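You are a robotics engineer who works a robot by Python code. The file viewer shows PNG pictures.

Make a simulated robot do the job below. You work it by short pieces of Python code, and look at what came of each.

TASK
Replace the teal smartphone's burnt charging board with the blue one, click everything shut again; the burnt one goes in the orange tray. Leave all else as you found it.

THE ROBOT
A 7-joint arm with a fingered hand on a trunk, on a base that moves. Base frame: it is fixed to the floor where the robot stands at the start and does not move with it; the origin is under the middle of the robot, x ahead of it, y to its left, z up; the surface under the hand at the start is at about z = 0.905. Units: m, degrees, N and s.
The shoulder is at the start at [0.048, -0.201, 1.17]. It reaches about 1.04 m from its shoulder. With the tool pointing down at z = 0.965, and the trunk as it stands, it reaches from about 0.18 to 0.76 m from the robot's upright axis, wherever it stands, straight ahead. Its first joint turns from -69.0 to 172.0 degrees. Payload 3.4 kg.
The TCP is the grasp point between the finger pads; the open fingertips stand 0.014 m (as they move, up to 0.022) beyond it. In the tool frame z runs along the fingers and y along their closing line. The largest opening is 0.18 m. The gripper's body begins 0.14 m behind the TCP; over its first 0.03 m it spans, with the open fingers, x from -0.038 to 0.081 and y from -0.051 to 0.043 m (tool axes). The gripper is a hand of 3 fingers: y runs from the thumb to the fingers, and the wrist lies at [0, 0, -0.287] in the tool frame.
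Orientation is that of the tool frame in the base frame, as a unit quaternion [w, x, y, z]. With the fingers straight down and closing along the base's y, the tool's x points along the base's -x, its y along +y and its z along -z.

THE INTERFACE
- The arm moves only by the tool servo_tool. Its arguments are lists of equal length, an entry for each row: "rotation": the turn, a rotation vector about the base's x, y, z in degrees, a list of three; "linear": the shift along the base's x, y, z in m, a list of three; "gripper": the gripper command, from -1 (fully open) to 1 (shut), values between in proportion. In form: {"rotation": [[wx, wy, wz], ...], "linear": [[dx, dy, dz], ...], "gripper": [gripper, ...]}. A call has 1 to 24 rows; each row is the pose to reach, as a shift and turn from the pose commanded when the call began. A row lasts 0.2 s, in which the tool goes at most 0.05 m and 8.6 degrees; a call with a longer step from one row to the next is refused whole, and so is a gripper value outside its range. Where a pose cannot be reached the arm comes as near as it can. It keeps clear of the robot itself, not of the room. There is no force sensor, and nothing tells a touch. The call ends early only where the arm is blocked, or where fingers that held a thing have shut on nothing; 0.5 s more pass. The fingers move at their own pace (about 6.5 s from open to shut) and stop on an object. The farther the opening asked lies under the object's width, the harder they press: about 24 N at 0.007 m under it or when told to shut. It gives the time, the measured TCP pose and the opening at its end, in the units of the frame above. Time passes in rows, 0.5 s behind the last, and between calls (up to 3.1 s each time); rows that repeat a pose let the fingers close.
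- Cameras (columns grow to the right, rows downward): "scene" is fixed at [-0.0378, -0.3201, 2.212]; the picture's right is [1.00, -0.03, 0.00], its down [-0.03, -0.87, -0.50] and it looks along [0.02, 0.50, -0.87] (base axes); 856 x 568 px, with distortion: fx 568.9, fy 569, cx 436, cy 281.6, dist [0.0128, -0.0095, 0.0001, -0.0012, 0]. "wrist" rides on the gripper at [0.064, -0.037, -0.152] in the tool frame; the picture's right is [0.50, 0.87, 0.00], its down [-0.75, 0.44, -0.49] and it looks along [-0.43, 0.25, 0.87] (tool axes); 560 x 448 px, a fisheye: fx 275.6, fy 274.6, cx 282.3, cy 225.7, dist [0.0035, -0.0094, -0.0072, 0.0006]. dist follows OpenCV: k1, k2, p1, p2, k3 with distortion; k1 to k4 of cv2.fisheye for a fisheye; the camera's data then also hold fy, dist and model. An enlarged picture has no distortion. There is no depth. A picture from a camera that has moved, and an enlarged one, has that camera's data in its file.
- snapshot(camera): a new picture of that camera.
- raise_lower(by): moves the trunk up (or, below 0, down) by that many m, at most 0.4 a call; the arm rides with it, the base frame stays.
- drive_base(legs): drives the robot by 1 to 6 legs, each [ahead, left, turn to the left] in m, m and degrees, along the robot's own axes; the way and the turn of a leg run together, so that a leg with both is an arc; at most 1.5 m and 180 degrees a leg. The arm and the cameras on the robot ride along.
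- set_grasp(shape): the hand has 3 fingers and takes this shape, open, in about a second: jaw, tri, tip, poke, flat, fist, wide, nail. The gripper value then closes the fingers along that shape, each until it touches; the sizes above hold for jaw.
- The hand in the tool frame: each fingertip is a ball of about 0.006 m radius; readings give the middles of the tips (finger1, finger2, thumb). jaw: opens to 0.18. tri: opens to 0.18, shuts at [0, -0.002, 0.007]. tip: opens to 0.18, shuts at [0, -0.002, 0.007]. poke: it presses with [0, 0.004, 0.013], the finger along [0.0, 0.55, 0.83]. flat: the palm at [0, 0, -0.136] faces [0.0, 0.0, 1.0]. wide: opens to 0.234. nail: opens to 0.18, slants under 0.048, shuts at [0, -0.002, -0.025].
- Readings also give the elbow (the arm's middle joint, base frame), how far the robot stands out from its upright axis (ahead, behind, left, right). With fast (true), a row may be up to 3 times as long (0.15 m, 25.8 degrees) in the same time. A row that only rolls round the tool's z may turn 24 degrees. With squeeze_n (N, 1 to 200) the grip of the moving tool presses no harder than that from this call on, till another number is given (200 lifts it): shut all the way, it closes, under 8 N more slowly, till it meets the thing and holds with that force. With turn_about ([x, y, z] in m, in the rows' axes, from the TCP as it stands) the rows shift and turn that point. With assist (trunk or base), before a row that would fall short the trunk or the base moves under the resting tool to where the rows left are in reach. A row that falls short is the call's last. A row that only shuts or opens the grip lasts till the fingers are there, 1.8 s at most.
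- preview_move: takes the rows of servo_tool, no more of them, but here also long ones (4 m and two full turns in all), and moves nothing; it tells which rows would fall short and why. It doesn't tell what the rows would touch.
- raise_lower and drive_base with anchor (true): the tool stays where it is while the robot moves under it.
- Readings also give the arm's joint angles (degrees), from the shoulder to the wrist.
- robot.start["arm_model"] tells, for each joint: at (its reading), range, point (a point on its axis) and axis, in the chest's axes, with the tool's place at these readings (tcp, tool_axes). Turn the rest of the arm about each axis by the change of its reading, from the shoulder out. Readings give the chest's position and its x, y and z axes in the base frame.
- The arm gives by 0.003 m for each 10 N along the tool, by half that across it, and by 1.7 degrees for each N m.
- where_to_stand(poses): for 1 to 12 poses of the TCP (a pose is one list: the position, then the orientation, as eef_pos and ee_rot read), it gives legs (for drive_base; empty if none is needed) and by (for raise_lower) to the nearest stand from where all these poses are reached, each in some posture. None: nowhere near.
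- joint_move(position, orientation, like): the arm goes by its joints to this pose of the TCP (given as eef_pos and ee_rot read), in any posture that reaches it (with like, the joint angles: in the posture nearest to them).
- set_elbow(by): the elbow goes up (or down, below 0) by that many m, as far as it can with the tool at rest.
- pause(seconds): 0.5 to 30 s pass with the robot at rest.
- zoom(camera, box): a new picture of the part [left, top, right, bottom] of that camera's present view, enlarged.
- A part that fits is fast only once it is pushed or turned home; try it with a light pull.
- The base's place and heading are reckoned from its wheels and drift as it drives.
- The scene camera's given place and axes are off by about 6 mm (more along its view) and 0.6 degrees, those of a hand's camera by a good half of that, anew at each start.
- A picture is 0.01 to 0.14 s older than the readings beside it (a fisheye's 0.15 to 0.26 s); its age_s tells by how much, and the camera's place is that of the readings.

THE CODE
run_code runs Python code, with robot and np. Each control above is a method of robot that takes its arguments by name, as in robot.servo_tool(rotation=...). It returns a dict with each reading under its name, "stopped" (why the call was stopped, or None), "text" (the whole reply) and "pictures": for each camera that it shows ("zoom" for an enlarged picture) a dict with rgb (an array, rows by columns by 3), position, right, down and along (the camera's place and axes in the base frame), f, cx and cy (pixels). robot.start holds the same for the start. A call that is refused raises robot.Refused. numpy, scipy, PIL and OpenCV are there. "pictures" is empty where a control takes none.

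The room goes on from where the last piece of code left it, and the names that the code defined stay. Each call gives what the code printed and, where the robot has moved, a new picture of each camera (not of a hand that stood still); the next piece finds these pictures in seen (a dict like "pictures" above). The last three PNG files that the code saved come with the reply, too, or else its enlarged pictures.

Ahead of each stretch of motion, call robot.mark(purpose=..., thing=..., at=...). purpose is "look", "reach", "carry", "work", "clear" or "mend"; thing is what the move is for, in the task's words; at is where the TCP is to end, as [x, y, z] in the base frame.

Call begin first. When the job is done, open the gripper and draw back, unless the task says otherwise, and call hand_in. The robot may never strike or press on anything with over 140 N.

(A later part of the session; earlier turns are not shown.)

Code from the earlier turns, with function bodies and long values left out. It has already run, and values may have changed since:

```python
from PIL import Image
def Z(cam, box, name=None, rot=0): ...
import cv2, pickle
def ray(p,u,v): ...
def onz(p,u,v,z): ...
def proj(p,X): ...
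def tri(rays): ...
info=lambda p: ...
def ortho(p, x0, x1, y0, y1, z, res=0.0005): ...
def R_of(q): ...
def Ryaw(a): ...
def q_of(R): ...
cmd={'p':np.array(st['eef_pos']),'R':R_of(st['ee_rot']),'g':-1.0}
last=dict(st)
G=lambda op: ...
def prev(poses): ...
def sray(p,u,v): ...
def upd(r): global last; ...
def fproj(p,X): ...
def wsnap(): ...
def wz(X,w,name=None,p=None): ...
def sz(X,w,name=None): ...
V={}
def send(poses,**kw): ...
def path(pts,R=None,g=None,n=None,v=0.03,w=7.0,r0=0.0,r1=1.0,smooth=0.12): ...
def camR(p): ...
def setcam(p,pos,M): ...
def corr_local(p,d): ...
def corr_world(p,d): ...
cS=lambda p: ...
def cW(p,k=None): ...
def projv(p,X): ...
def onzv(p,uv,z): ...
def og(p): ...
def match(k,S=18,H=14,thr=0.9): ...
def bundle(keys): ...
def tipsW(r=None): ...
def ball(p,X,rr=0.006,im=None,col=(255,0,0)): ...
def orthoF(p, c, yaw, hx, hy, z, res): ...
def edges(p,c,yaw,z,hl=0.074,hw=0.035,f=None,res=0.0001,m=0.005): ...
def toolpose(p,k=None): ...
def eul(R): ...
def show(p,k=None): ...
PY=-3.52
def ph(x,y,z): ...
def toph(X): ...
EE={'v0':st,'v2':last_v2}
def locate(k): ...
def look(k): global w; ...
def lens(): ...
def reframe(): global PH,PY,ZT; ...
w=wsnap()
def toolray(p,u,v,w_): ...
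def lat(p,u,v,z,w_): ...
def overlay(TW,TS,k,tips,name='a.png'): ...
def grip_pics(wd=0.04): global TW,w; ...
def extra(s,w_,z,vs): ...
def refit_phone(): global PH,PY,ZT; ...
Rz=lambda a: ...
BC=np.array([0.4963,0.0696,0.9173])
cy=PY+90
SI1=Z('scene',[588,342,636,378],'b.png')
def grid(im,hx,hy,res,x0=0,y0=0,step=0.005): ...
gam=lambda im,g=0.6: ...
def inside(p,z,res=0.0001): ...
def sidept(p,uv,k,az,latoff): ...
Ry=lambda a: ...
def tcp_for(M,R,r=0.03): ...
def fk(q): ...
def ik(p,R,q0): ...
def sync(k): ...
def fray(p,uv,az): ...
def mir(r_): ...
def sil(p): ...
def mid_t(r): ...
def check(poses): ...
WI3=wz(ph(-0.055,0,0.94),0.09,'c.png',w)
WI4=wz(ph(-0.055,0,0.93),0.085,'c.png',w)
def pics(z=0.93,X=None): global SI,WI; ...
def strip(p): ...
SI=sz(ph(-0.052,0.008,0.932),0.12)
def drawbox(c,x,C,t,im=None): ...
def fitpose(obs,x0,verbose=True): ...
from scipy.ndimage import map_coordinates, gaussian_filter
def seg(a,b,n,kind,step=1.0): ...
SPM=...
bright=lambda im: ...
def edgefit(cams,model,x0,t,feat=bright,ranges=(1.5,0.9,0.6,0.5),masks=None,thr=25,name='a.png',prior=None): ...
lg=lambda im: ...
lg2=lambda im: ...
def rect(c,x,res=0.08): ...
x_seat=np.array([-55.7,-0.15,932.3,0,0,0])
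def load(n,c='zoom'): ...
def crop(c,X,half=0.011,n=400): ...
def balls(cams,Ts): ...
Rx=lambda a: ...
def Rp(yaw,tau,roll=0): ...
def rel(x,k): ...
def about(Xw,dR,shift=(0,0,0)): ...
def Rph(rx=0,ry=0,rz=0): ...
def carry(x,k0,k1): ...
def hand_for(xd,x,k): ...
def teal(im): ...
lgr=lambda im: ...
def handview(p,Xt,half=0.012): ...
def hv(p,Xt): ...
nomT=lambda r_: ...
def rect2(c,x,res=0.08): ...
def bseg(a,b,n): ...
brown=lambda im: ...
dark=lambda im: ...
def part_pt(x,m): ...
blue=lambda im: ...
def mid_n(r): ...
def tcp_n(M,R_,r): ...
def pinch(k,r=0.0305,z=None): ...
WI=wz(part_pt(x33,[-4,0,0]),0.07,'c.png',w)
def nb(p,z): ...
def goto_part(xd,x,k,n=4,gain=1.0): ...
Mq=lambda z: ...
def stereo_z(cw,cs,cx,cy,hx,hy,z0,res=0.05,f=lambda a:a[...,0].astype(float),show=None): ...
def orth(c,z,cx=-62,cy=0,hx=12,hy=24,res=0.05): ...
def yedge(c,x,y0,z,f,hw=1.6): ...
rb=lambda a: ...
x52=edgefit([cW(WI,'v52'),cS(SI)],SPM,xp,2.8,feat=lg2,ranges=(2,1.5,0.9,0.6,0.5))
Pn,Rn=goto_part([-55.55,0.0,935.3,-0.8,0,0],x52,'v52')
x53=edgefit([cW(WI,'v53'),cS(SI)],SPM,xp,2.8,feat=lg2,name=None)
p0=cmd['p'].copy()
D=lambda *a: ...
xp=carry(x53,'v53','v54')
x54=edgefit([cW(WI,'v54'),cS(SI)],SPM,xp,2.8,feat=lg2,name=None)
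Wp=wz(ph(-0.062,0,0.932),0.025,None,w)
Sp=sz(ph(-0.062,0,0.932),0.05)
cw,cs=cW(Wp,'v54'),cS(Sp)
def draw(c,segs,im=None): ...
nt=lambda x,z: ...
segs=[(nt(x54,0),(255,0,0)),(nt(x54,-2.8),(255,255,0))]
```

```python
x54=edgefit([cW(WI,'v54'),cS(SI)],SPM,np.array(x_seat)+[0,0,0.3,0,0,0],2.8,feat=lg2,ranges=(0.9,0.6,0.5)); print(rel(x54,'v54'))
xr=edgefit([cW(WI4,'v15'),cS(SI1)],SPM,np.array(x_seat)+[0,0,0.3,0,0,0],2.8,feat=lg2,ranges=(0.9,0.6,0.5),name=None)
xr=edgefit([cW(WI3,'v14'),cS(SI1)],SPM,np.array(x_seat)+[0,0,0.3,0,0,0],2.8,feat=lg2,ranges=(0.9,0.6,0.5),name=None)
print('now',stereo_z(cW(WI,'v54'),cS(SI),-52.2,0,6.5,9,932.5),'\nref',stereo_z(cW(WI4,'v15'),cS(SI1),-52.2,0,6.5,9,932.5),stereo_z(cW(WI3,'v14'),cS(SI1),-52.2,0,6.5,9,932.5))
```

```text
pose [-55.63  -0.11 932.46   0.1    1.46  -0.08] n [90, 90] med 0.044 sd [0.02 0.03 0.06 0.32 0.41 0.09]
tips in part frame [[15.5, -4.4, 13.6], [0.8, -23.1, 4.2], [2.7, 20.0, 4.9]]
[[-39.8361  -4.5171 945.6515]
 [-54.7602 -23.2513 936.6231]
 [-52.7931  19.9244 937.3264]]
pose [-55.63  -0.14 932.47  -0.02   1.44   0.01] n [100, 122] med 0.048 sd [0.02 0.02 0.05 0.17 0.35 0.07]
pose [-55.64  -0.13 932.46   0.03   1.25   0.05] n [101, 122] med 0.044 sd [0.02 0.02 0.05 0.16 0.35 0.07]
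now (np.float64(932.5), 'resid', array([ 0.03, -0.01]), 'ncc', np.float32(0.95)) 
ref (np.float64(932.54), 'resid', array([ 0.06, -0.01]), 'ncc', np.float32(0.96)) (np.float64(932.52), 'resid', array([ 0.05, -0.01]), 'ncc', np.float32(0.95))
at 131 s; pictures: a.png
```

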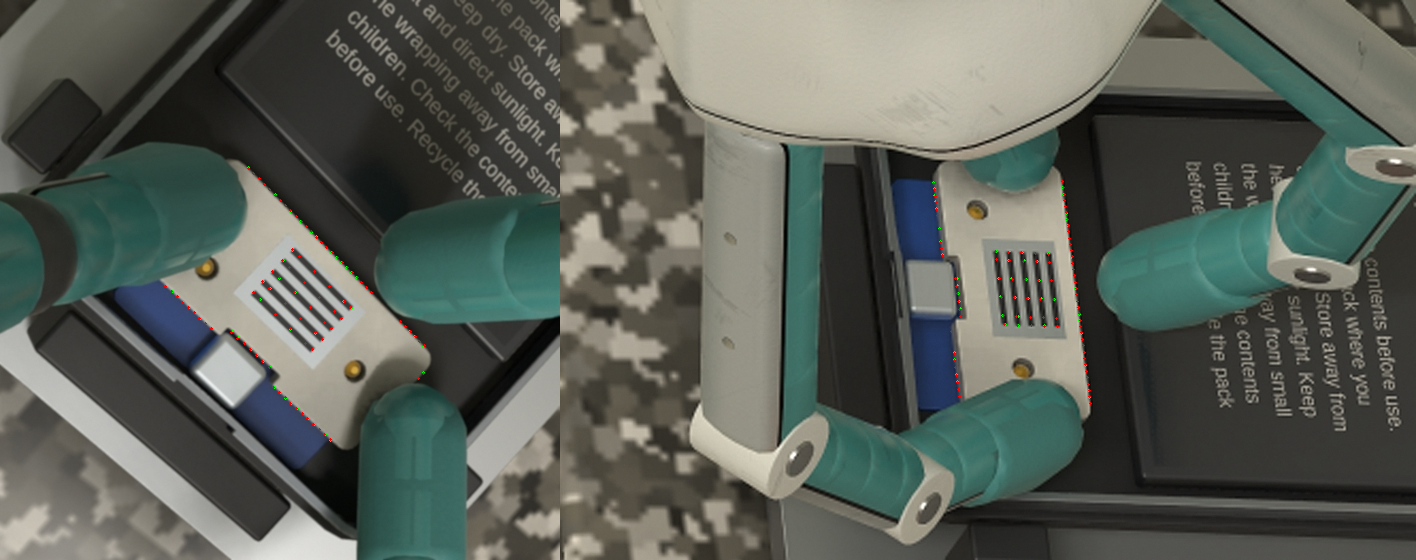

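```python
p0=cmd['p'].copy()
robot.mark(purpose='work',thing='speaker plate',at=(p0+D(0,0,2.0)).tolist())
send([(p0+D(0,0,dz),cmd['R'],cmd['g']) for dz in (-0.8,-1.5,-0.5,0.8,2.0)])
P,R=look('v55'); xp=carry(x53,'v53','v55'); print('free would be',xp)
pics(X=part_pt(x54,[2,0,0]))
x55=edgefit([cW(WI,'v55'),cS(SI)],SPM,x54+[0,0,0.3,0,0,0],2.8,feat=lg2,ranges=(0.9,0.6,0.5),name=None); rel(x55,'v55')
print('now',stereo_z(cW(WI,'v55'),cS(SI),-52.2,0,6.5,9,932.8))
```

```text
t 132.4 pos [0.4053, 0.2015, 0.9461] rot [  34.96   -5.86 -162.28] op 0.0313 stopped None
  tips [[-0.0005, 0.0003, 0.0007], [-0.0141, 0.0182, 0.0049], [0.0001, -0.0238, 0.0072]] q [112.6, 22.9, -94.3, 128.8, -99.4, 89.8, 1.9]
  cmd [0.4046 0.2025 0.9475] err mm [ 0.67 -1.02 -1.42]
v55 n 168 true tool [0.4047 0.2023 0.9463] [  -1.11  -24.38 -166.14] in phone [-49.5424  -2.27   946.3431] vs cmd mm [ 0.05 -0.17 -1.18] [-0.05  0.24 -0.42]
free would be [-56.0585   0.7412 931.4765  -0.2012   0.045   -0.4237]
pose [-55.35  -0.05 933.89   0.5   10.96   0.44] n [62, 56] med 0.05 sd [0.02 0.06 0.09 0.46 0.29 0.2 ]
tips in part frame [[3.4, -2.6, 12.6], [-0.4, -23.7, 4.8], [1.8, 20.6, 3.4]]
now (np.float64(932.28), 'resid', array([ 0.11, -0.03]), 'ncc', np.float32(0.63))
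at 132 s; pictures: scene, wrist, a.png, b.png, c.png
```

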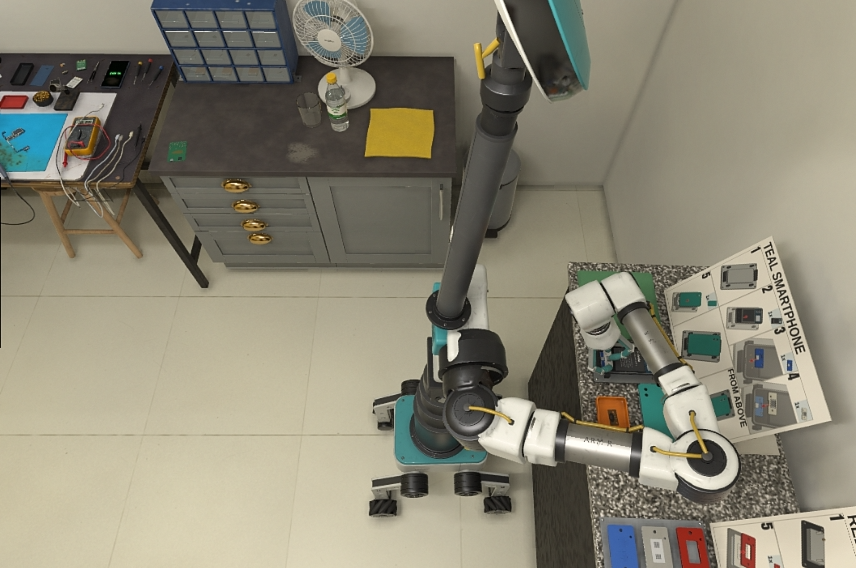

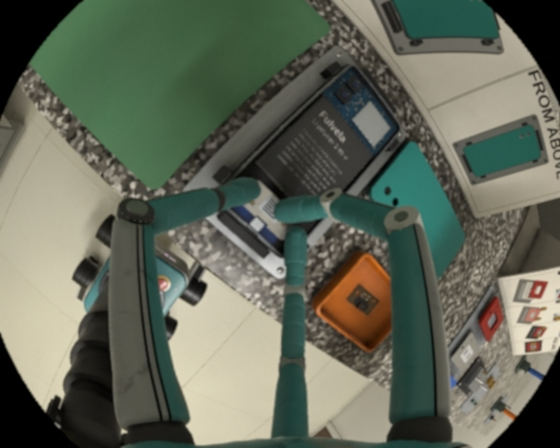

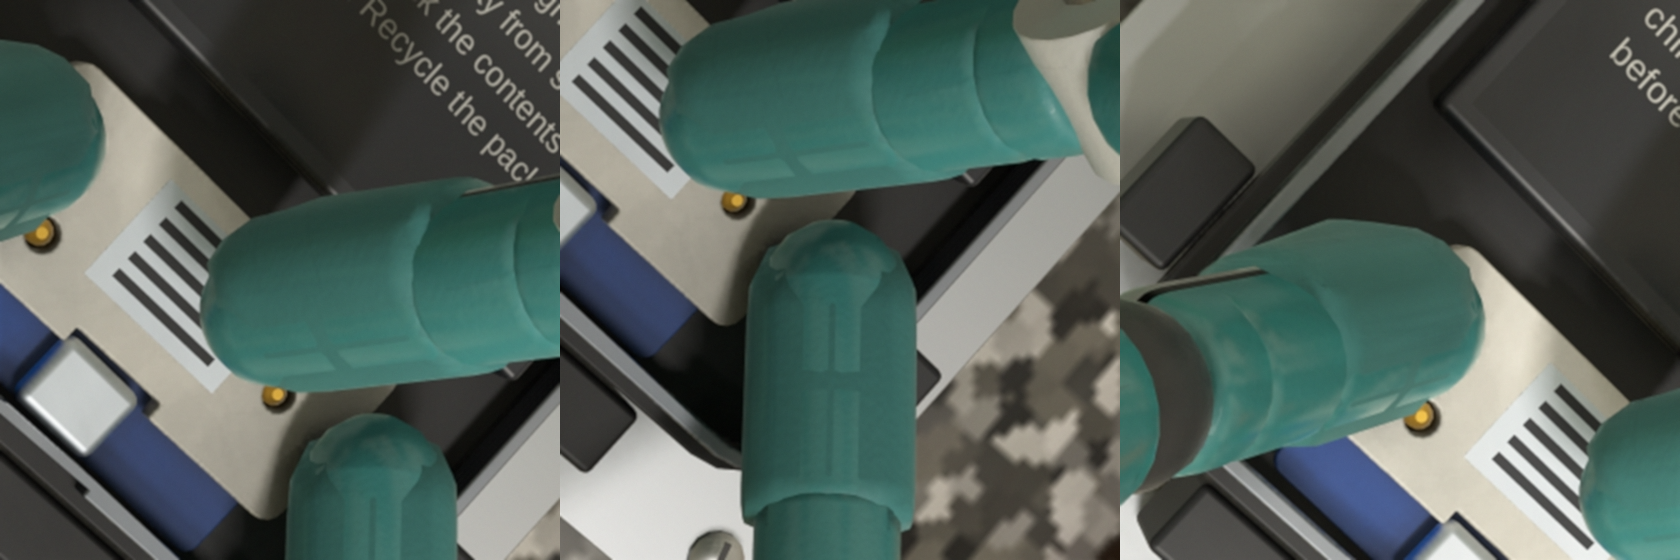

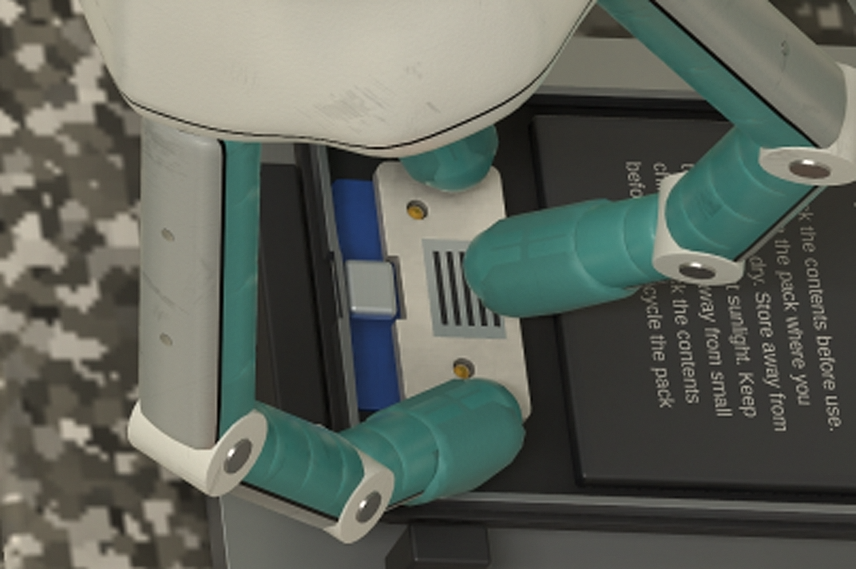

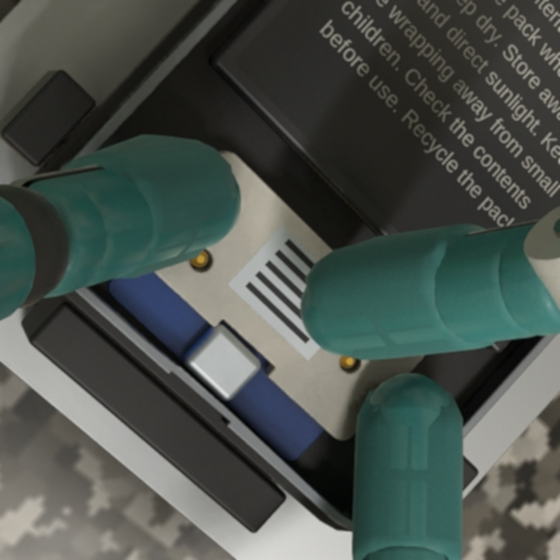

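```python
x55=edgefit([cW(WI,'v55'),cS(SI)],SPM,x54,2.8,feat=lg2,ranges=(0.4,0.4),name='a.png'); print(rel(x55,'v55'))
def shift2(c1,c2,cx,cy,hx,hy,z,res=0.05,f=lambda a:a[...,0].astype(float)):
    A=f(orthoF(c1,ph(cx/1000,cy/1000,0),PY,hx/1000,hy/1000,z/1000,res/1000)); B=f(orthoF(c2,ph(cx/1000,cy/1000,0),PY,(hx+0.8)/1000,(hy+0.8)/1000,z/1000,res/1000))
    hp=lambda a:(gaussian_filter(a,2)-gaussian_filter(a,14)).astype(np.float32)
    r=cv2.matchTemplate(hp(B),hp(A),cv2.TM_CCOEFF_NORMED); i,j=np.unravel_index(r[1:-1,1:-1].argmax(),r[1:-1,1:-1].shape); i+=1;j+=1
    q=lambda a,b,c:0.5*(a-c)/(a-2*b+c)
    return np.round(-np.array([i+q(*r[i-1:i+2,j])-16,j+q(*r[i,j-1:j+2])-16])*res,2),r.max().round(2)
for cx,cy_ in ((-57.65,12.7),(-53.7,-12.6),(-56.5,6),(-56,-6.5)): print(shift2(cS(SI1),cS(SI),cx,cy_,2.2,2.2,932.5))
```

```text
pose [-55.62  -0.09 932.4    0.43   1.64   0.3 ] n [65, 67] med 0.049 sd [0.02 0.03 0.07 0.34 0.45 0.1 ]
tips in part frame [[5.6, -2.5, 13.3], [0.6, -23.7, 6.2], [2.5, 20.6, 4.5]]
[[-49.6046  -2.7011 945.5429]
 [-54.7401 -23.8236 938.4382]
 [-53.0426  20.5166 937.026 ]]
(array([-0.05, -0.04]), np.float32(0.93))
(array([0.04, 0.08]), np.float32(0.91))
(array([-0.01,  0.05]), np.float32(0.92))
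(array([ 0.01, -0.01]), np.float32(0.98))
at 132 s; pictures: a.png
```

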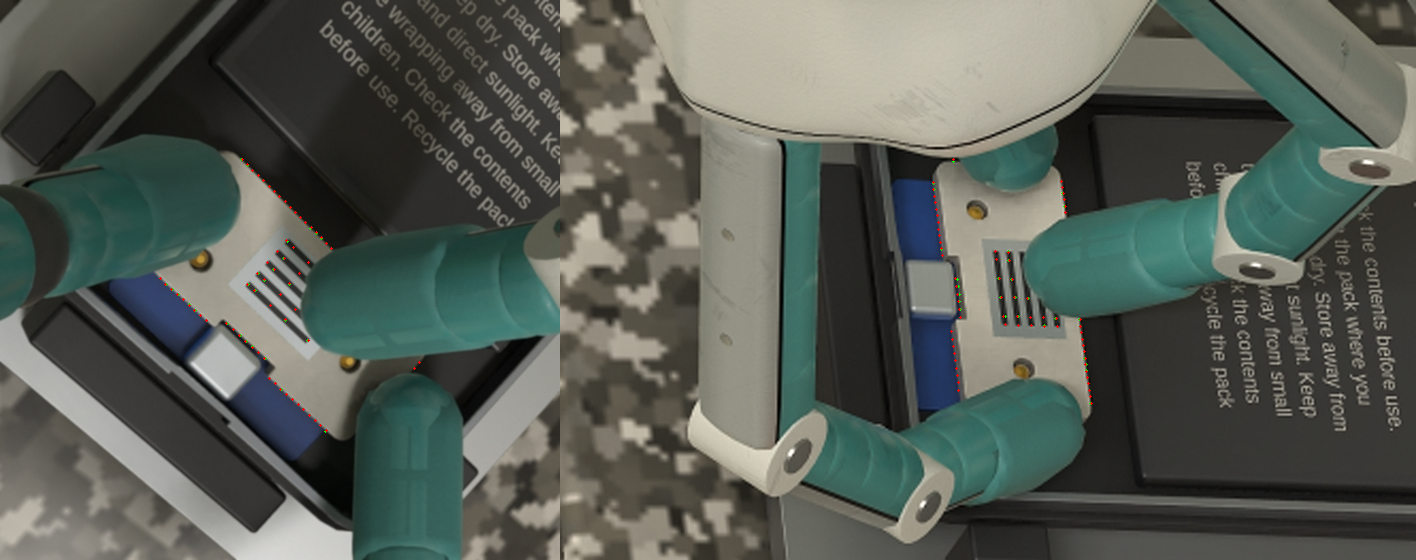

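```python
Rr=Rp(PY-3,24,1.0)
Pr=tcp_for(ph(-0.0565,-0.00015,0.9368),Rr,0.0299)+[-0.0002,0.0006,0.0008]
print((Pr-cmd['p'])*1000)
robot.mark(purpose='clear',thing='speaker plate',at=Pr.tolist())
rows=[(cmd['p'],cmd['R'],G(0.033))]+[(p,R_,G(o)) for (p,R_,_),o in zip(path([Pr],Rr,n=4),(0.038,0.042,0.047,0.047))]
send(rows)
P,R=look('v56'); pinch('v56',0.0299)
pics(X=part_pt(x54,[2,0,0]))
x56=edgefit([cW(WI,'v56'),cS(SI)],SPM,x54,2.8,feat=lg2,ranges=(0.4,0.4),name=None); rel(x56,'v56')
for cx,cy_ in ((-57.65,12.7),(-53.7,-12.6),(-56.5,6),(-56,-6.5)): print(shift2(cS(SI1),cS(SI),cx,cy_,2.2,2.2,932.5))
```

```text
[3.7458 1.5338 2.5512]
t 134.0 pos [0.4085, 0.2024, 0.9506] rot [  31.73   -9.45 -153.51] op 0.048 stopped None
  tips [[0.026, 0.0149, 0.0066], [-0.0289, 0.0143, 0.008], [-0.0008, -0.0301, 0.007]] q [113.2, 22.4, -94.6, 127.3, -98.0, 89.9, -8.6]
  cmd [0.4084 0.204  0.9501] err mm [ 0.13 -1.65  0.53]
v56 n 156 true tool [0.4082 0.2024 0.95  ] [  -1.77  -23.76 -157.15] in phone [-46.0359  -1.9882 950.03  ] vs cmd mm [-0.18 -1.63 -0.04] [ 0.09  0.19 -0.12]
nominal tips [[-15.9, -3.7, 955.7], [-58.3, -27.0, 937.1], [-55.5, 24.7, 938.1]]
read tips [[-16.0, -3.6, 956.1], [-60.6, -27.8, 935.0], [-56.2, 24.5, 937.8]]
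pose [-55.67  -0.06 932.47   0.48   1.28  -0.1 ] n [107, 105] med 0.057 sd [0.02 0.02 0.06 0.22 0.4  0.08]
tips in part frame [[39.1, -3.3, 24.5], [-4.9, -27.7, 2.6], [-0.7, 24.6, 5.1]]
(array([0.03, 0.02]), np.float32(0.98))
(array([-0.01,  0.03]), np.float32(0.97))
(array([0.02, 0.07]), np.float32(0.94))
(array([-0.02, -0.02]), np.float32(0.95))
at 134 s; pictures: scene, wrist, a.png, b.png, c.png
```

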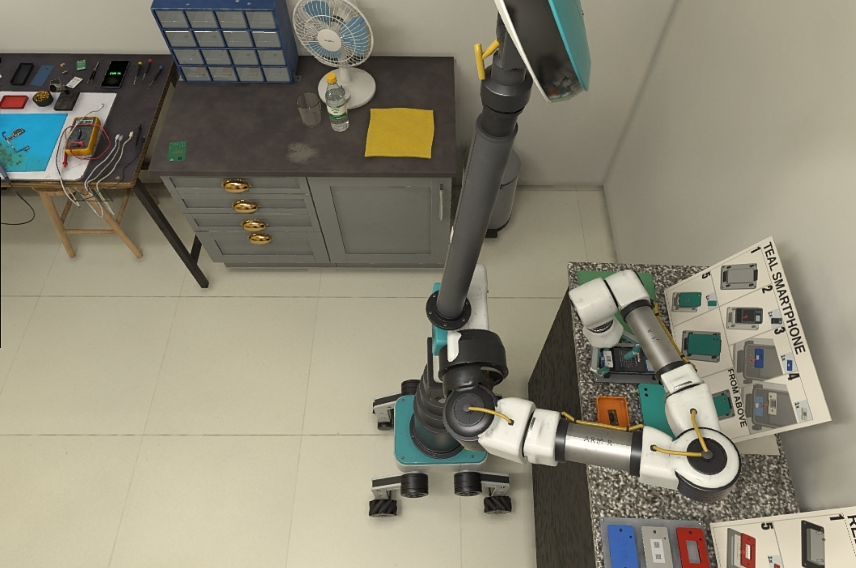

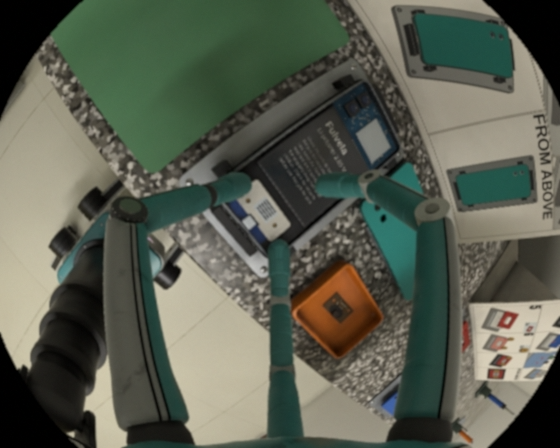

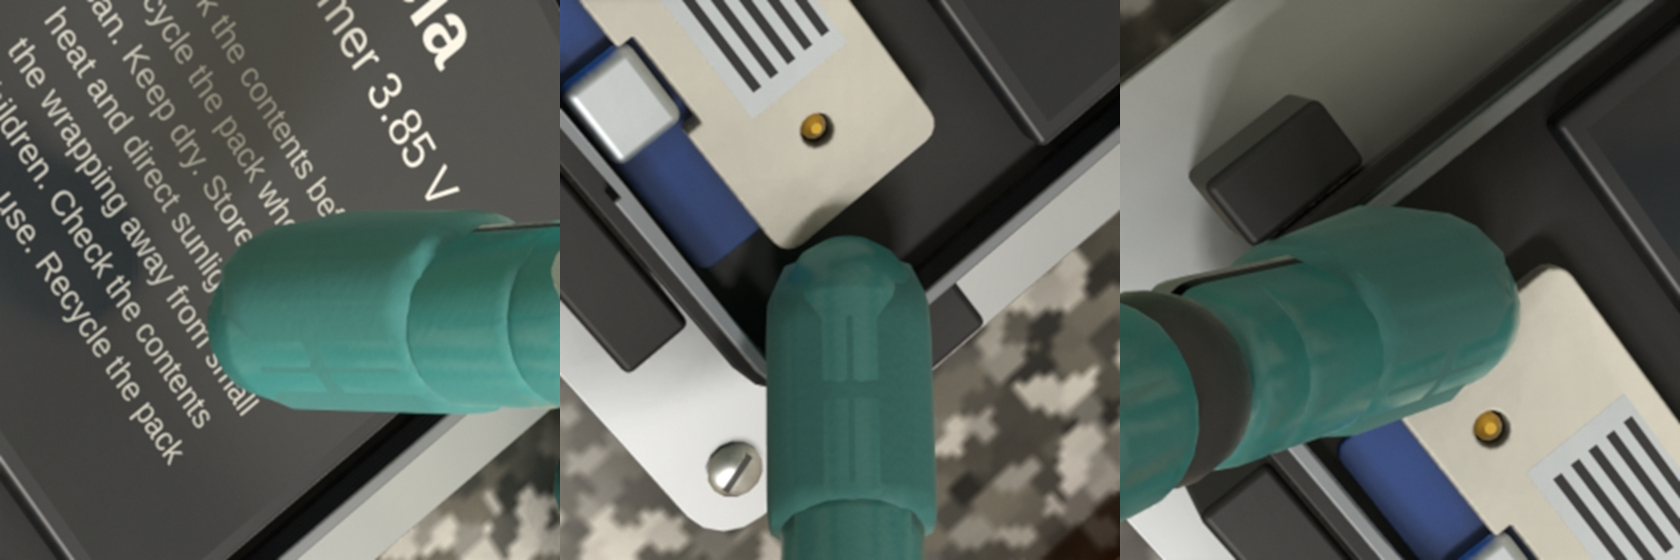

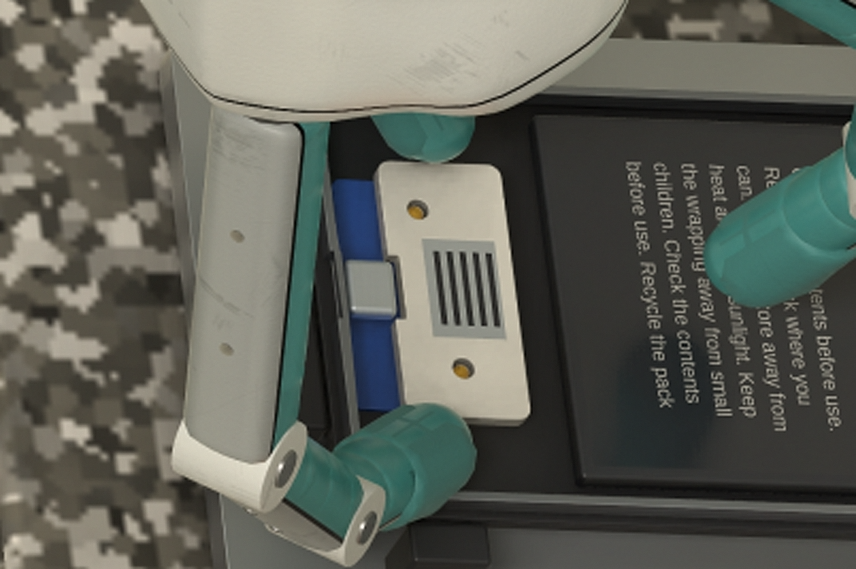

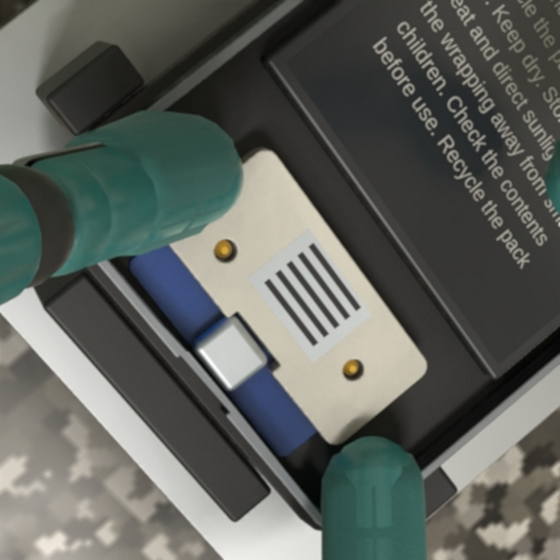

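```python
print(BC,cy)
Sc=sz([BC[0],BC[1],0.918],0.26,'b.png'); Wc=wz([BC[0],BC[1],0.918],0.2,'c.png',w)
print(edges(cS(Sc),BC,cy,0.9183)); print(edges(cW(Wc,'v56'),BC,cy,0.9183))
Rc=Ryaw(cy+180); cc=np.array([BC[0],BC[1],0])+Rz(cy).apply([0.0009,-0.00035,0])
Pc=cc+Rc.apply([0,0.021,0])+[0,0,0.9183+0.0043]
Rf=Ryaw(PY+180); Pf=ph(0,-0.0235,0.9337+0.004)
print(Pc,Pf)
check([(Pc+[0,0,0.03],Rc),(Pc,Rc),(Pf+[0,0,0.02],Rf),(Pf,Rf)])
```

```text
[0.4963 0.0696 0.9173] 86.57697717711983
{'L': array([ nan, 36.8, 36.1, 36.7, 36.8]), 'R': array([nan, nan, nan, nan, nan]), 'T': array([72.8, 74.9, 75.1]), 'B': array([nan, nan, nan])}
{'L': array([37.1, 36.6, 36.5, 36.6, 36.9]), 'R': array([nan, nan, nan, nan, nan]), 'T': array([74.9,  nan,  nan]), 'B': array([nan, nan, nan])}
[0.5177 0.0692 0.9226] [0.4529 0.1782 0.9377]
every row is in reach
fingertips at the last pose, as now bent (base frame): [[0.479, 0.16, 0.931], [0.424, 0.164, 0.93], [0.455, 0.206, 0.931]]
[0.518 0.069 0.953] [ 106.   44.  -95.   99.  -82.   92. -121.] [ 0.343 -0.242  1.225] [0.518 0.069 1.24 ]
[0.518 0.069 0.923] [ 104.   44.  -96.  100.  -84.   89. -121.] [ 0.344 -0.243  1.212] [0.518 0.069 1.21 ]
[0.453 0.178 0.958] [106.  31. -93. 105. -80.  91. -13.] [ 0.386 -0.173  1.236] [0.453 0.178 1.245]
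[0.453 0.178 0.938] [105.  31. -94. 106. -82.  89. -13.] [ 0.388 -0.173  1.226] [0.453 0.178 1.225]
at 134 s; pictures: scene, wrist, b.png, c.png
```

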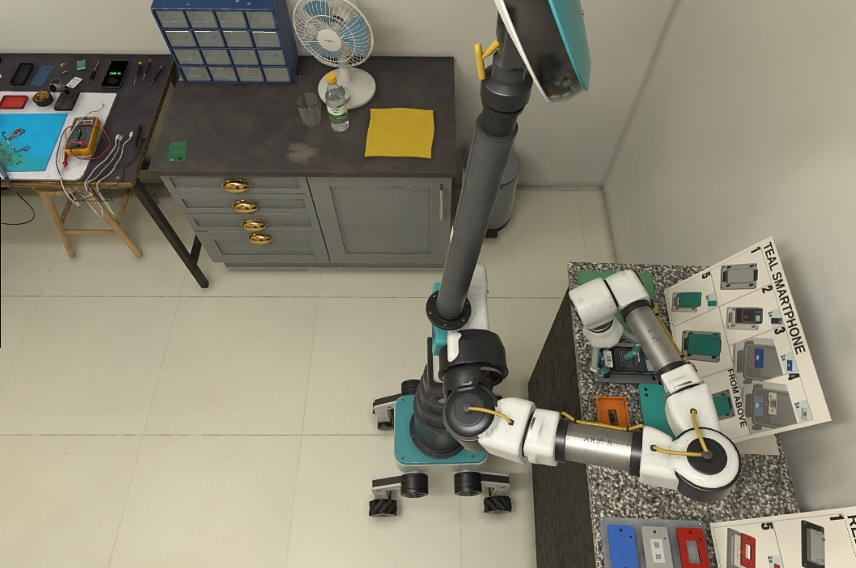

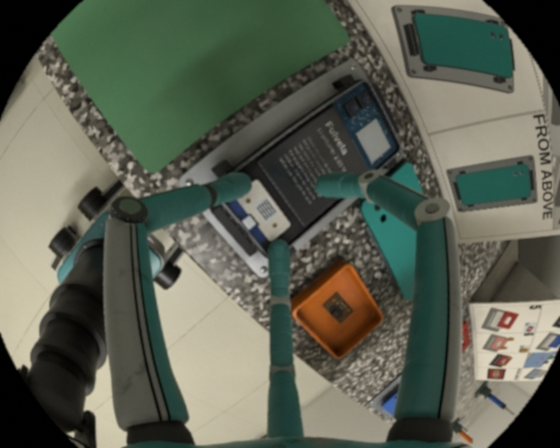

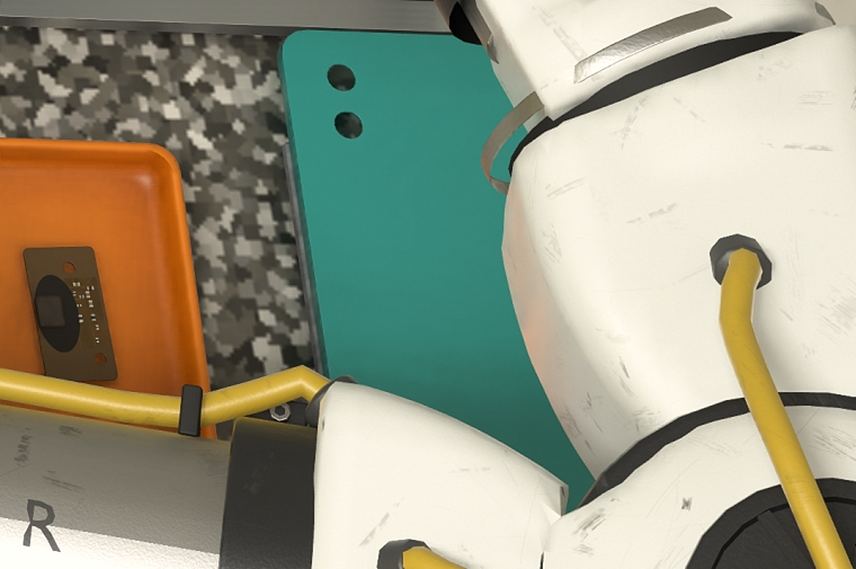

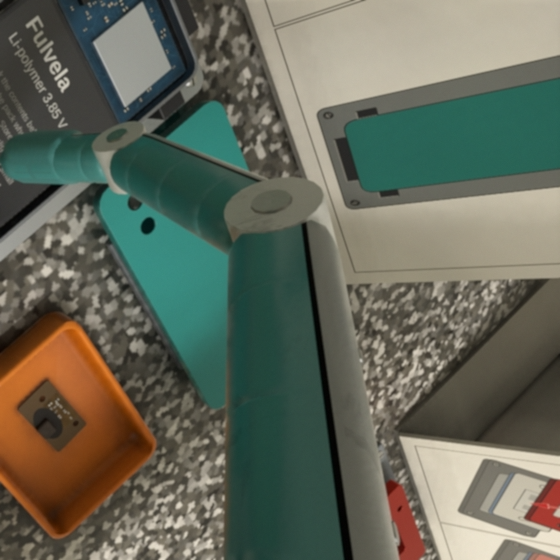

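```python
p0=cmd['p'].copy(); Pe=Pc+[0,0,0.013]
rows=path([p0+[0,0.0005,0.034],[Pc[0]-0.005,Pc[1]+0.005,0.982],Pe],Rc,n=20,r0=0.17,r1=0.8,smooth=0.08)
rows=[(p,R_,G(0.126) if i>=3 else g) for i,(p,R_,g) in enumerate(rows)]
for i,(p,R_,g) in enumerate(rows):
    r=min(0.0694,0.030+max(0,i-2)*0.2*0.0139); print(np.round((p+R_.apply([[0.866*r,0.5*r,0.007],[-0.866*r,0.5*r,0.007],[0,-r,0.007]]))*1000).tolist(), np.degrees((R_*(rows[i-1][1] if i else cmd['R']).inv()).magnitude()).round(1))
```

```text
[[438.0, 201.0, 958.0], [395.0, 180.0, 939.0], [401.0, 231.0, 940.0]] 0.0
[[438.0, 201.0, 963.0], [395.0, 180.0, 944.0], [401.0, 231.0, 945.0]] 0.0
[[438.0, 201.0, 971.0], [395.0, 180.0, 952.0], [401.0, 232.0, 953.0]] 0.0
[[442.0, 200.0, 980.0], [395.0, 176.0, 961.0], [400.0, 232.0, 961.0]] 2.1
[[449.0, 198.0, 987.0], [399.0, 168.0, 968.0], [400.0, 229.0, 967.0]] 4.2
[[459.0, 192.0, 991.0], [407.0, 155.0, 971.0], [403.0, 221.0, 970.0]] 5.0
[[471.0, 183.0, 990.0], [419.0, 138.0, 972.0], [408.0, 209.0, 969.0]] 5.6
[[484.0, 175.0, 989.0], [433.0, 121.0, 972.0], [414.0, 194.0, 969.0]] 6.0
[[497.0, 166.0, 988.0], [448.0, 103.0, 973.0], [419.0, 179.0, 969.0]] 6.3
[[509.0, 157.0, 986.0], [464.0, 85.0, 973.0], [425.0, 162.0, 969.0]] 6.4
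[[520.0, 148.0, 984.0], [480.0, 68.0, 974.0], [431.0, 144.0, 970.0]] 6.3
[[531.0, 140.0, 982.0], [497.0, 52.0, 974.0], [437.0, 126.0, 970.0]] 6.1
[[540.0, 132.0, 980.0], [513.0, 36.0, 975.0], [444.0, 108.0, 971.0]] 5.8
[[547.0, 127.0, 975.0], [527.0, 24.0, 972.0], [448.0, 93.0, 970.0]] 5.2
[[551.0, 126.0, 966.0], [538.0, 17.0, 965.0], [450.0, 82.0, 964.0]] 4.5
[[551.0, 127.0, 954.0], [545.0, 13.0, 954.0], [449.0, 76.0, 954.0]] 3.7
[[554.0, 128.0, 943.0], [547.0, 9.0, 943.0], [447.0, 75.0, 943.0]] 0.0
[[555.0, 128.0, 935.0], [548.0, 8.0, 935.0], [448.0, 74.0, 935.0]] 0.0
[[556.0, 127.0, 930.0], [549.0, 7.0, 930.0], [448.0, 74.0, 930.0]] 0.0
[[556.0, 127.0, 929.0], [549.0, 7.0, 929.0], [448.0, 73.0, 929.0]] 0.0
at 134 s; pictures: none, as the robot has not moved
```

```python
robot.mark(purpose='reach',thing='back cover of the teal smartphone',at=Pc.tolist())
send(rows,squeeze_n=8)
P,R=look('v57')
Sc=sz([BC[0],BC[1],0.918],0.26,'b.png'); Wc=wz([BC[0],BC[1],0.918],0.2,'c.png',w)
print(edges(cS(Sc),BC,cy,0.9183)); print(edges(cW(Wc,'v57'),BC,cy,0.9183))
S57=Z('scene',[585,335,675,390],'a.png')
print(np.round(Rz(-cy).apply(P+R.apply(last['fingertips'])-[BC[0],BC[1],0])*1000,1))
```

```text
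t 138.4 pos [0.5185, 0.0674, 0.9359] rot [  0.26  -0.13 -93.08] op 0.1269 stopped None
  tips [[0.0601, 0.0343, 0.0082], [-0.0593, 0.0338, 0.008], [0.0004, -0.0687, 0.0067]] q [103.7, 43.5, -93.3, 100.0, -83.9, 91.3, -120.4]
  cmd [0.5177 0.0692 0.9356] err mm [ 0.83 -1.82  0.3 ]
v57 n 525 true tool [0.5178 0.0683 0.9359] [  0.03  -0.15 -93.18] in phone [  71.3343 -129.3053  935.9038] vs cmd mm [ 0.09 -0.91  0.3 ] [ 0.03 -0.15  0.24]
{'L': array([36.5, 36.6, 35.2,  nan, 36.8]), 'R': array([-36.3, -36.4, -36.4, -36.3, -36.7]), 'T': array([74.9, 74.9, 75.1]), 'B': array([nan, nan, nan])}
{'L': array([35.9, 35.8, 35.5, 36.1, 35.8]), 'R': array([-36.9, -37. , -36.3, -36.9, -36.5]), 'T': array([75.2, 75.2, 75.2]), 'B': array([-73.1, -73.1, -73.6])}
[[ 60.3 -55.6 927.8]
 [-59.2 -55.6 928. ]
 [  0.1  47.2 929. ]]
at 138 s; pictures: scene, wrist, b.png, c.png, a.png
```

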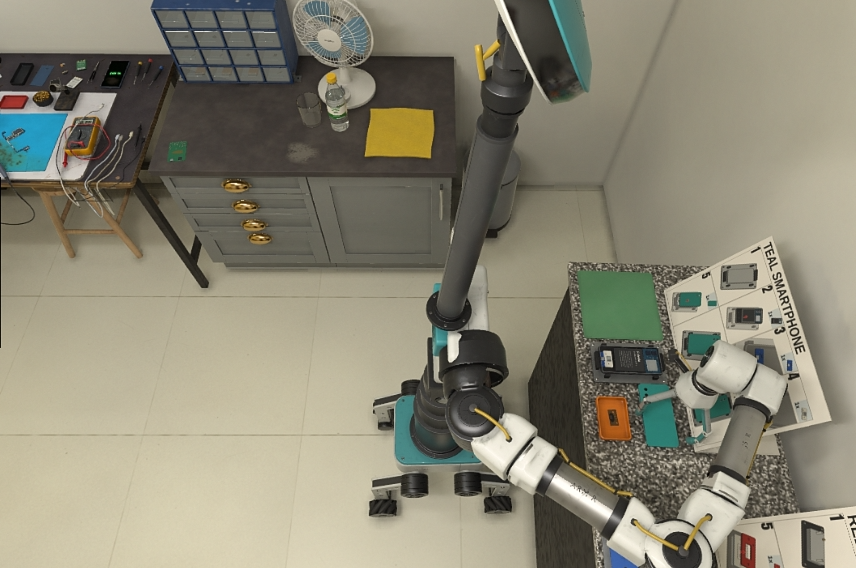

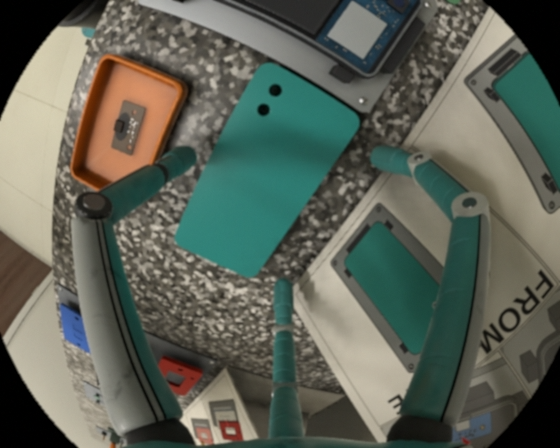

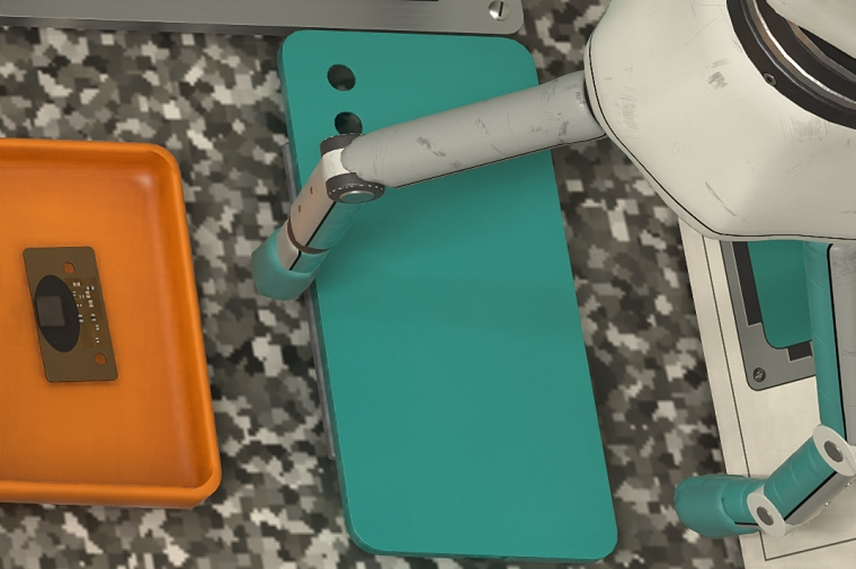

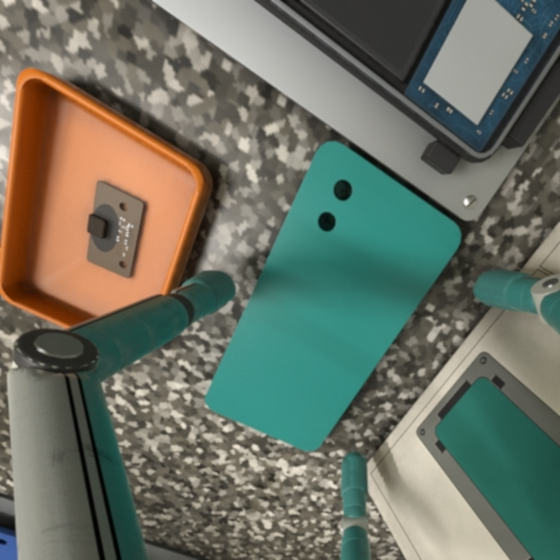

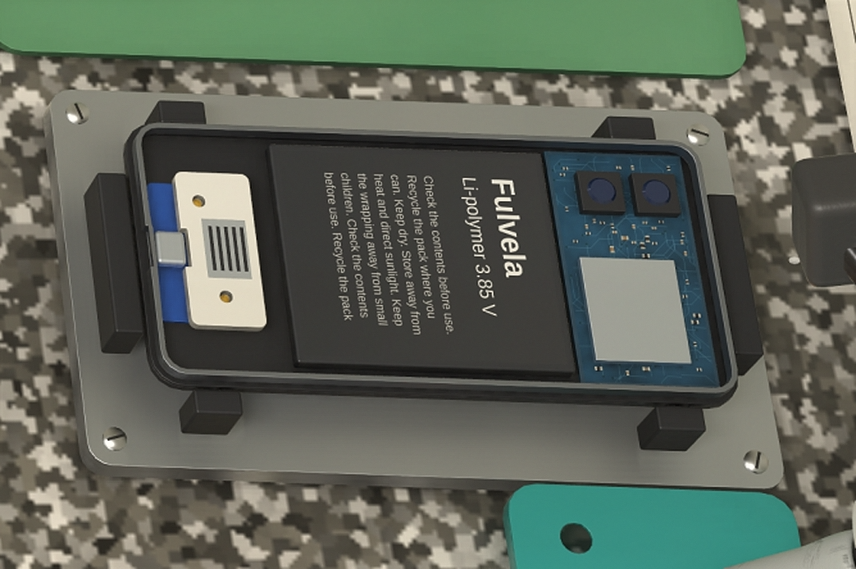

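```python
def ray(c,u,v): d=np.array(c['along'])+(u-c['cx'])/c['f']*np.array(c['right'])+(v-c['cy'])/c['f']*np.array(c['down']); return d
def hit(c,u,v,z): d=ray(c,u,v); return np.array(c['position'])+d*(z-c['position'][2])/d[2]
cw,cs=cW(Wc,'v57'),cS(Sc)
for z in (0.905,0.91,0.915,0.92):
    print(z,[np.round(hit(cw,u,v,z)[:2],4).tolist() for u,v in ((368,468),(490,308),(545,258))],[np.round(hit(cs,u,v,z)[:2],4).tolist() for u,v in ((741,565),(681,228))])
print(np.round(P+R.apply(last['fingertips']),4))
for cx,cy_ in ((-57.65,12.7),(-53.7,-12.6),(-56.5,6),(-56,-6.5)): print(shift2(cS(SI1),cS(Z('scene',[588,342,636,378])),cx,cy_,2.2,2.2,932.5))
Image.fromarray(np.hstack([SI1['rgb'],Z('scene',[588,342,636,378])['rgb']])).save('a.png')
```

```text
0.905 [[0.5694, -0.0113], [0.5741, 0.1167], [0.5826, 0.1495]] [[0.5659, -0.004], [0.5728, 0.0899]]
0.91 [[0.567, -0.0073], [0.5715, 0.1172], [0.5798, 0.1491]] [[0.5636, -0.0052], [0.5704, 0.0883]]
0.915 [[0.5646, -0.0033], [0.569, 0.1178], [0.5771, 0.1487]] [[0.5613, -0.0064], [0.5681, 0.0868]]
0.92 [[0.5622, 0.0007], [0.5665, 0.1183], [0.5743, 0.1484]] [[0.559, -0.0076], [0.5658, 0.0852]]
[[0.5554 0.1264 0.9278]
 [0.5482 0.0072 0.928 ]
 [0.4492 0.0725 0.929 ]]
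(array([0.04, 0.01]), np.float32(0.99))
(array([-0.04, -0.02]), np.float32(0.98))
(array([0.02, 0.07]), np.float32(0.95))
(array([-0.01,  0.  ]), np.float32(0.99))
at 138 s; pictures: a.png
```

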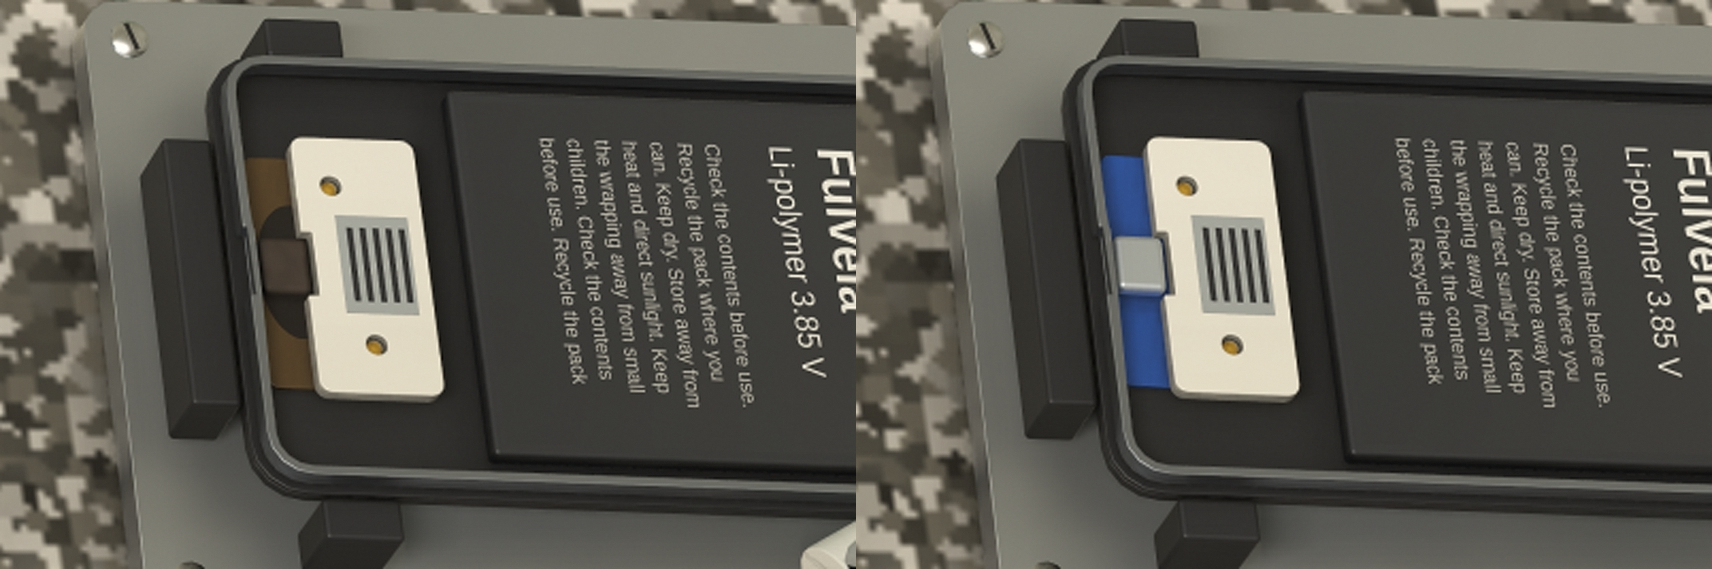

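```python
c=[(n,v) for n,v in globals().items() if isinstance(v,dict) and 'rgb' in v and 'f' in v]
out=[]
for n,v in c:
    try:
        uv=projv(v,np.array([BC]))[0]
        if v['rgb'].shape[1]==856 and 60<uv[0]<800 and 60<uv[1]<510 and v['f']>1000: out.append(n)
    except Exception as e: pass
print(out)
ims=[grid(orthoF(cS(globals()[n]),BC,cy,0.08,0.05,0.9173,0.0003),0.08,0.05,0.0003,0,0) for n in out[:5]]
Image.fromarray(np.hstack(ims)).save('a.png')
```

```text
['S_g', 'SA', 'S11', 'S12', 'cs', 'S_cov', 'Sc']
at 138 s; pictures: a.png
```

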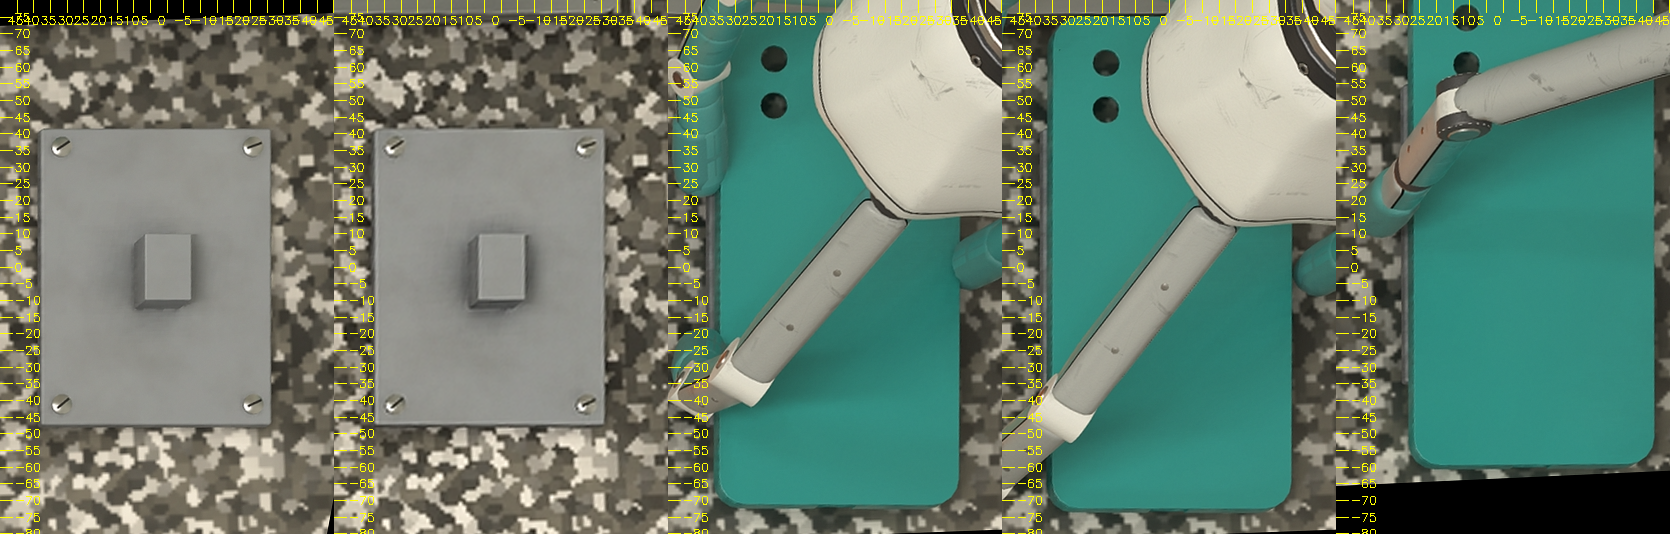

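```python
for k in ['v3','v4','v5','v6','v7','v8','v9','v10','v11','v12']:
    P_,R_=toolpose(V[k][0],k); print(k,EE[k]['t'],np.round(toph(P_)*1000,1),EE[k]['opening'],(np.array(EE[k]['fingertips'])*1000).tolist())
S1_=Z('scene',[590,360,635,390]); S2_=Z('scene',[630,360,675,390])
a=grid(gam(orthoF(cS(S1_),ph(-0.055,-0.035,0),PY,0.025,0.018,0.9273,0.00006)),0.025,0.018,0.00006,-0.055,-0.035)
b=grid(gam(orthoF(cS(S2_),ph(0.055,-0.035,0),PY,0.025,0.018,0.9273,0.00006)),0.025,0.018,0.00006,0.055,-0.035)
Wj=wz(ph(0.057,-0.039,0.927),0.06,None,w)
c_=grid(gam(orthoF(cW(Wj,'v57'),ph(0.055,-0.035,0),PY,0.025,0.018,0.9273,0.00006)),0.025,0.018,0.00006,0.055,-0.035)
Image.fromarray(np.hstack([a,b,c_])).save('a.png')
Sf=sz(P+R.apply(last['fingertips'][1])+[0,0,0.01],0.07,'b.png')
```

```text
v3 7.4 [ -1.7  19.2 940.1] 0.1155 [[56.0, 32.099999999999994, 7.3], [-54.800000000000004, 31.6, 7.7], [0.8, -63.8, 7.1000000000000005]]
v4 8.5 [ -1.1  20.  938.9] 0.0977 [[42.8, 24.8, 6.4], [-41.8, 22.8, 7.0], [0.0, -61.9, 7.5]]
v5 9.6 [ -1.4  19.7 938.8] 0.0843 [[36.0, 21.8, 4.1000000000000005], [-25.1, 13.899999999999999, -24.299999999999997], [0.0, -61.9, 7.5]]
v6 11.3 [ -0.1  16.4 940.3] 0.1127 [[54.6, 32.2, 6.4], [-54.699999999999996, 30.200000000000003, 6.6], [0.2, -62.5, 6.7]]
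v7 12.9 [ -0.2  17.  943.3] 0.0778 [[22.5, 22.2, 5.6], [-22.5, 21.1, 4.8], [0.1, -47.9, 5.5]]
v8 19.1 [  0.6  21.3 938.1] 0.1272 [[60.3, 35.6, 8.4], [-59.9, 34.1, 6.7], [-0.2, -69.1, 7.3]]
v9 21.4 [ -0.5  21.8 939. ] 0.0812 [[24.9, 17.9, 6.7], [-26.200000000000003, 17.5, 6.2], [0.6, -62.0, 6.8999999999999995]]
v10 23.0 [  0.1  21.5 963.6] 0.0817 [[25.8, 16.400000000000002, 7.1000000000000005], [-27.400000000000002, 15.4, 6.1000000000000005], [0.4, -63.4, 7.1000000000000005]]
v11 27.8 [  26.9 -128.5  923.8] 0.0818 [[24.8, 16.1, 7.9], [-27.799999999999997, 15.100000000000001, 6.7], [0.0, -64.8, 6.8]]
v12 30.8 [  25.3 -129.9  921.8] 0.1274 [[60.199999999999996, 34.7, 8.1], [-60.1, 35.2, 7.1000000000000005], [-0.3, -69.3, 7.9]]
at 138 s; pictures: a.png, b.png
```

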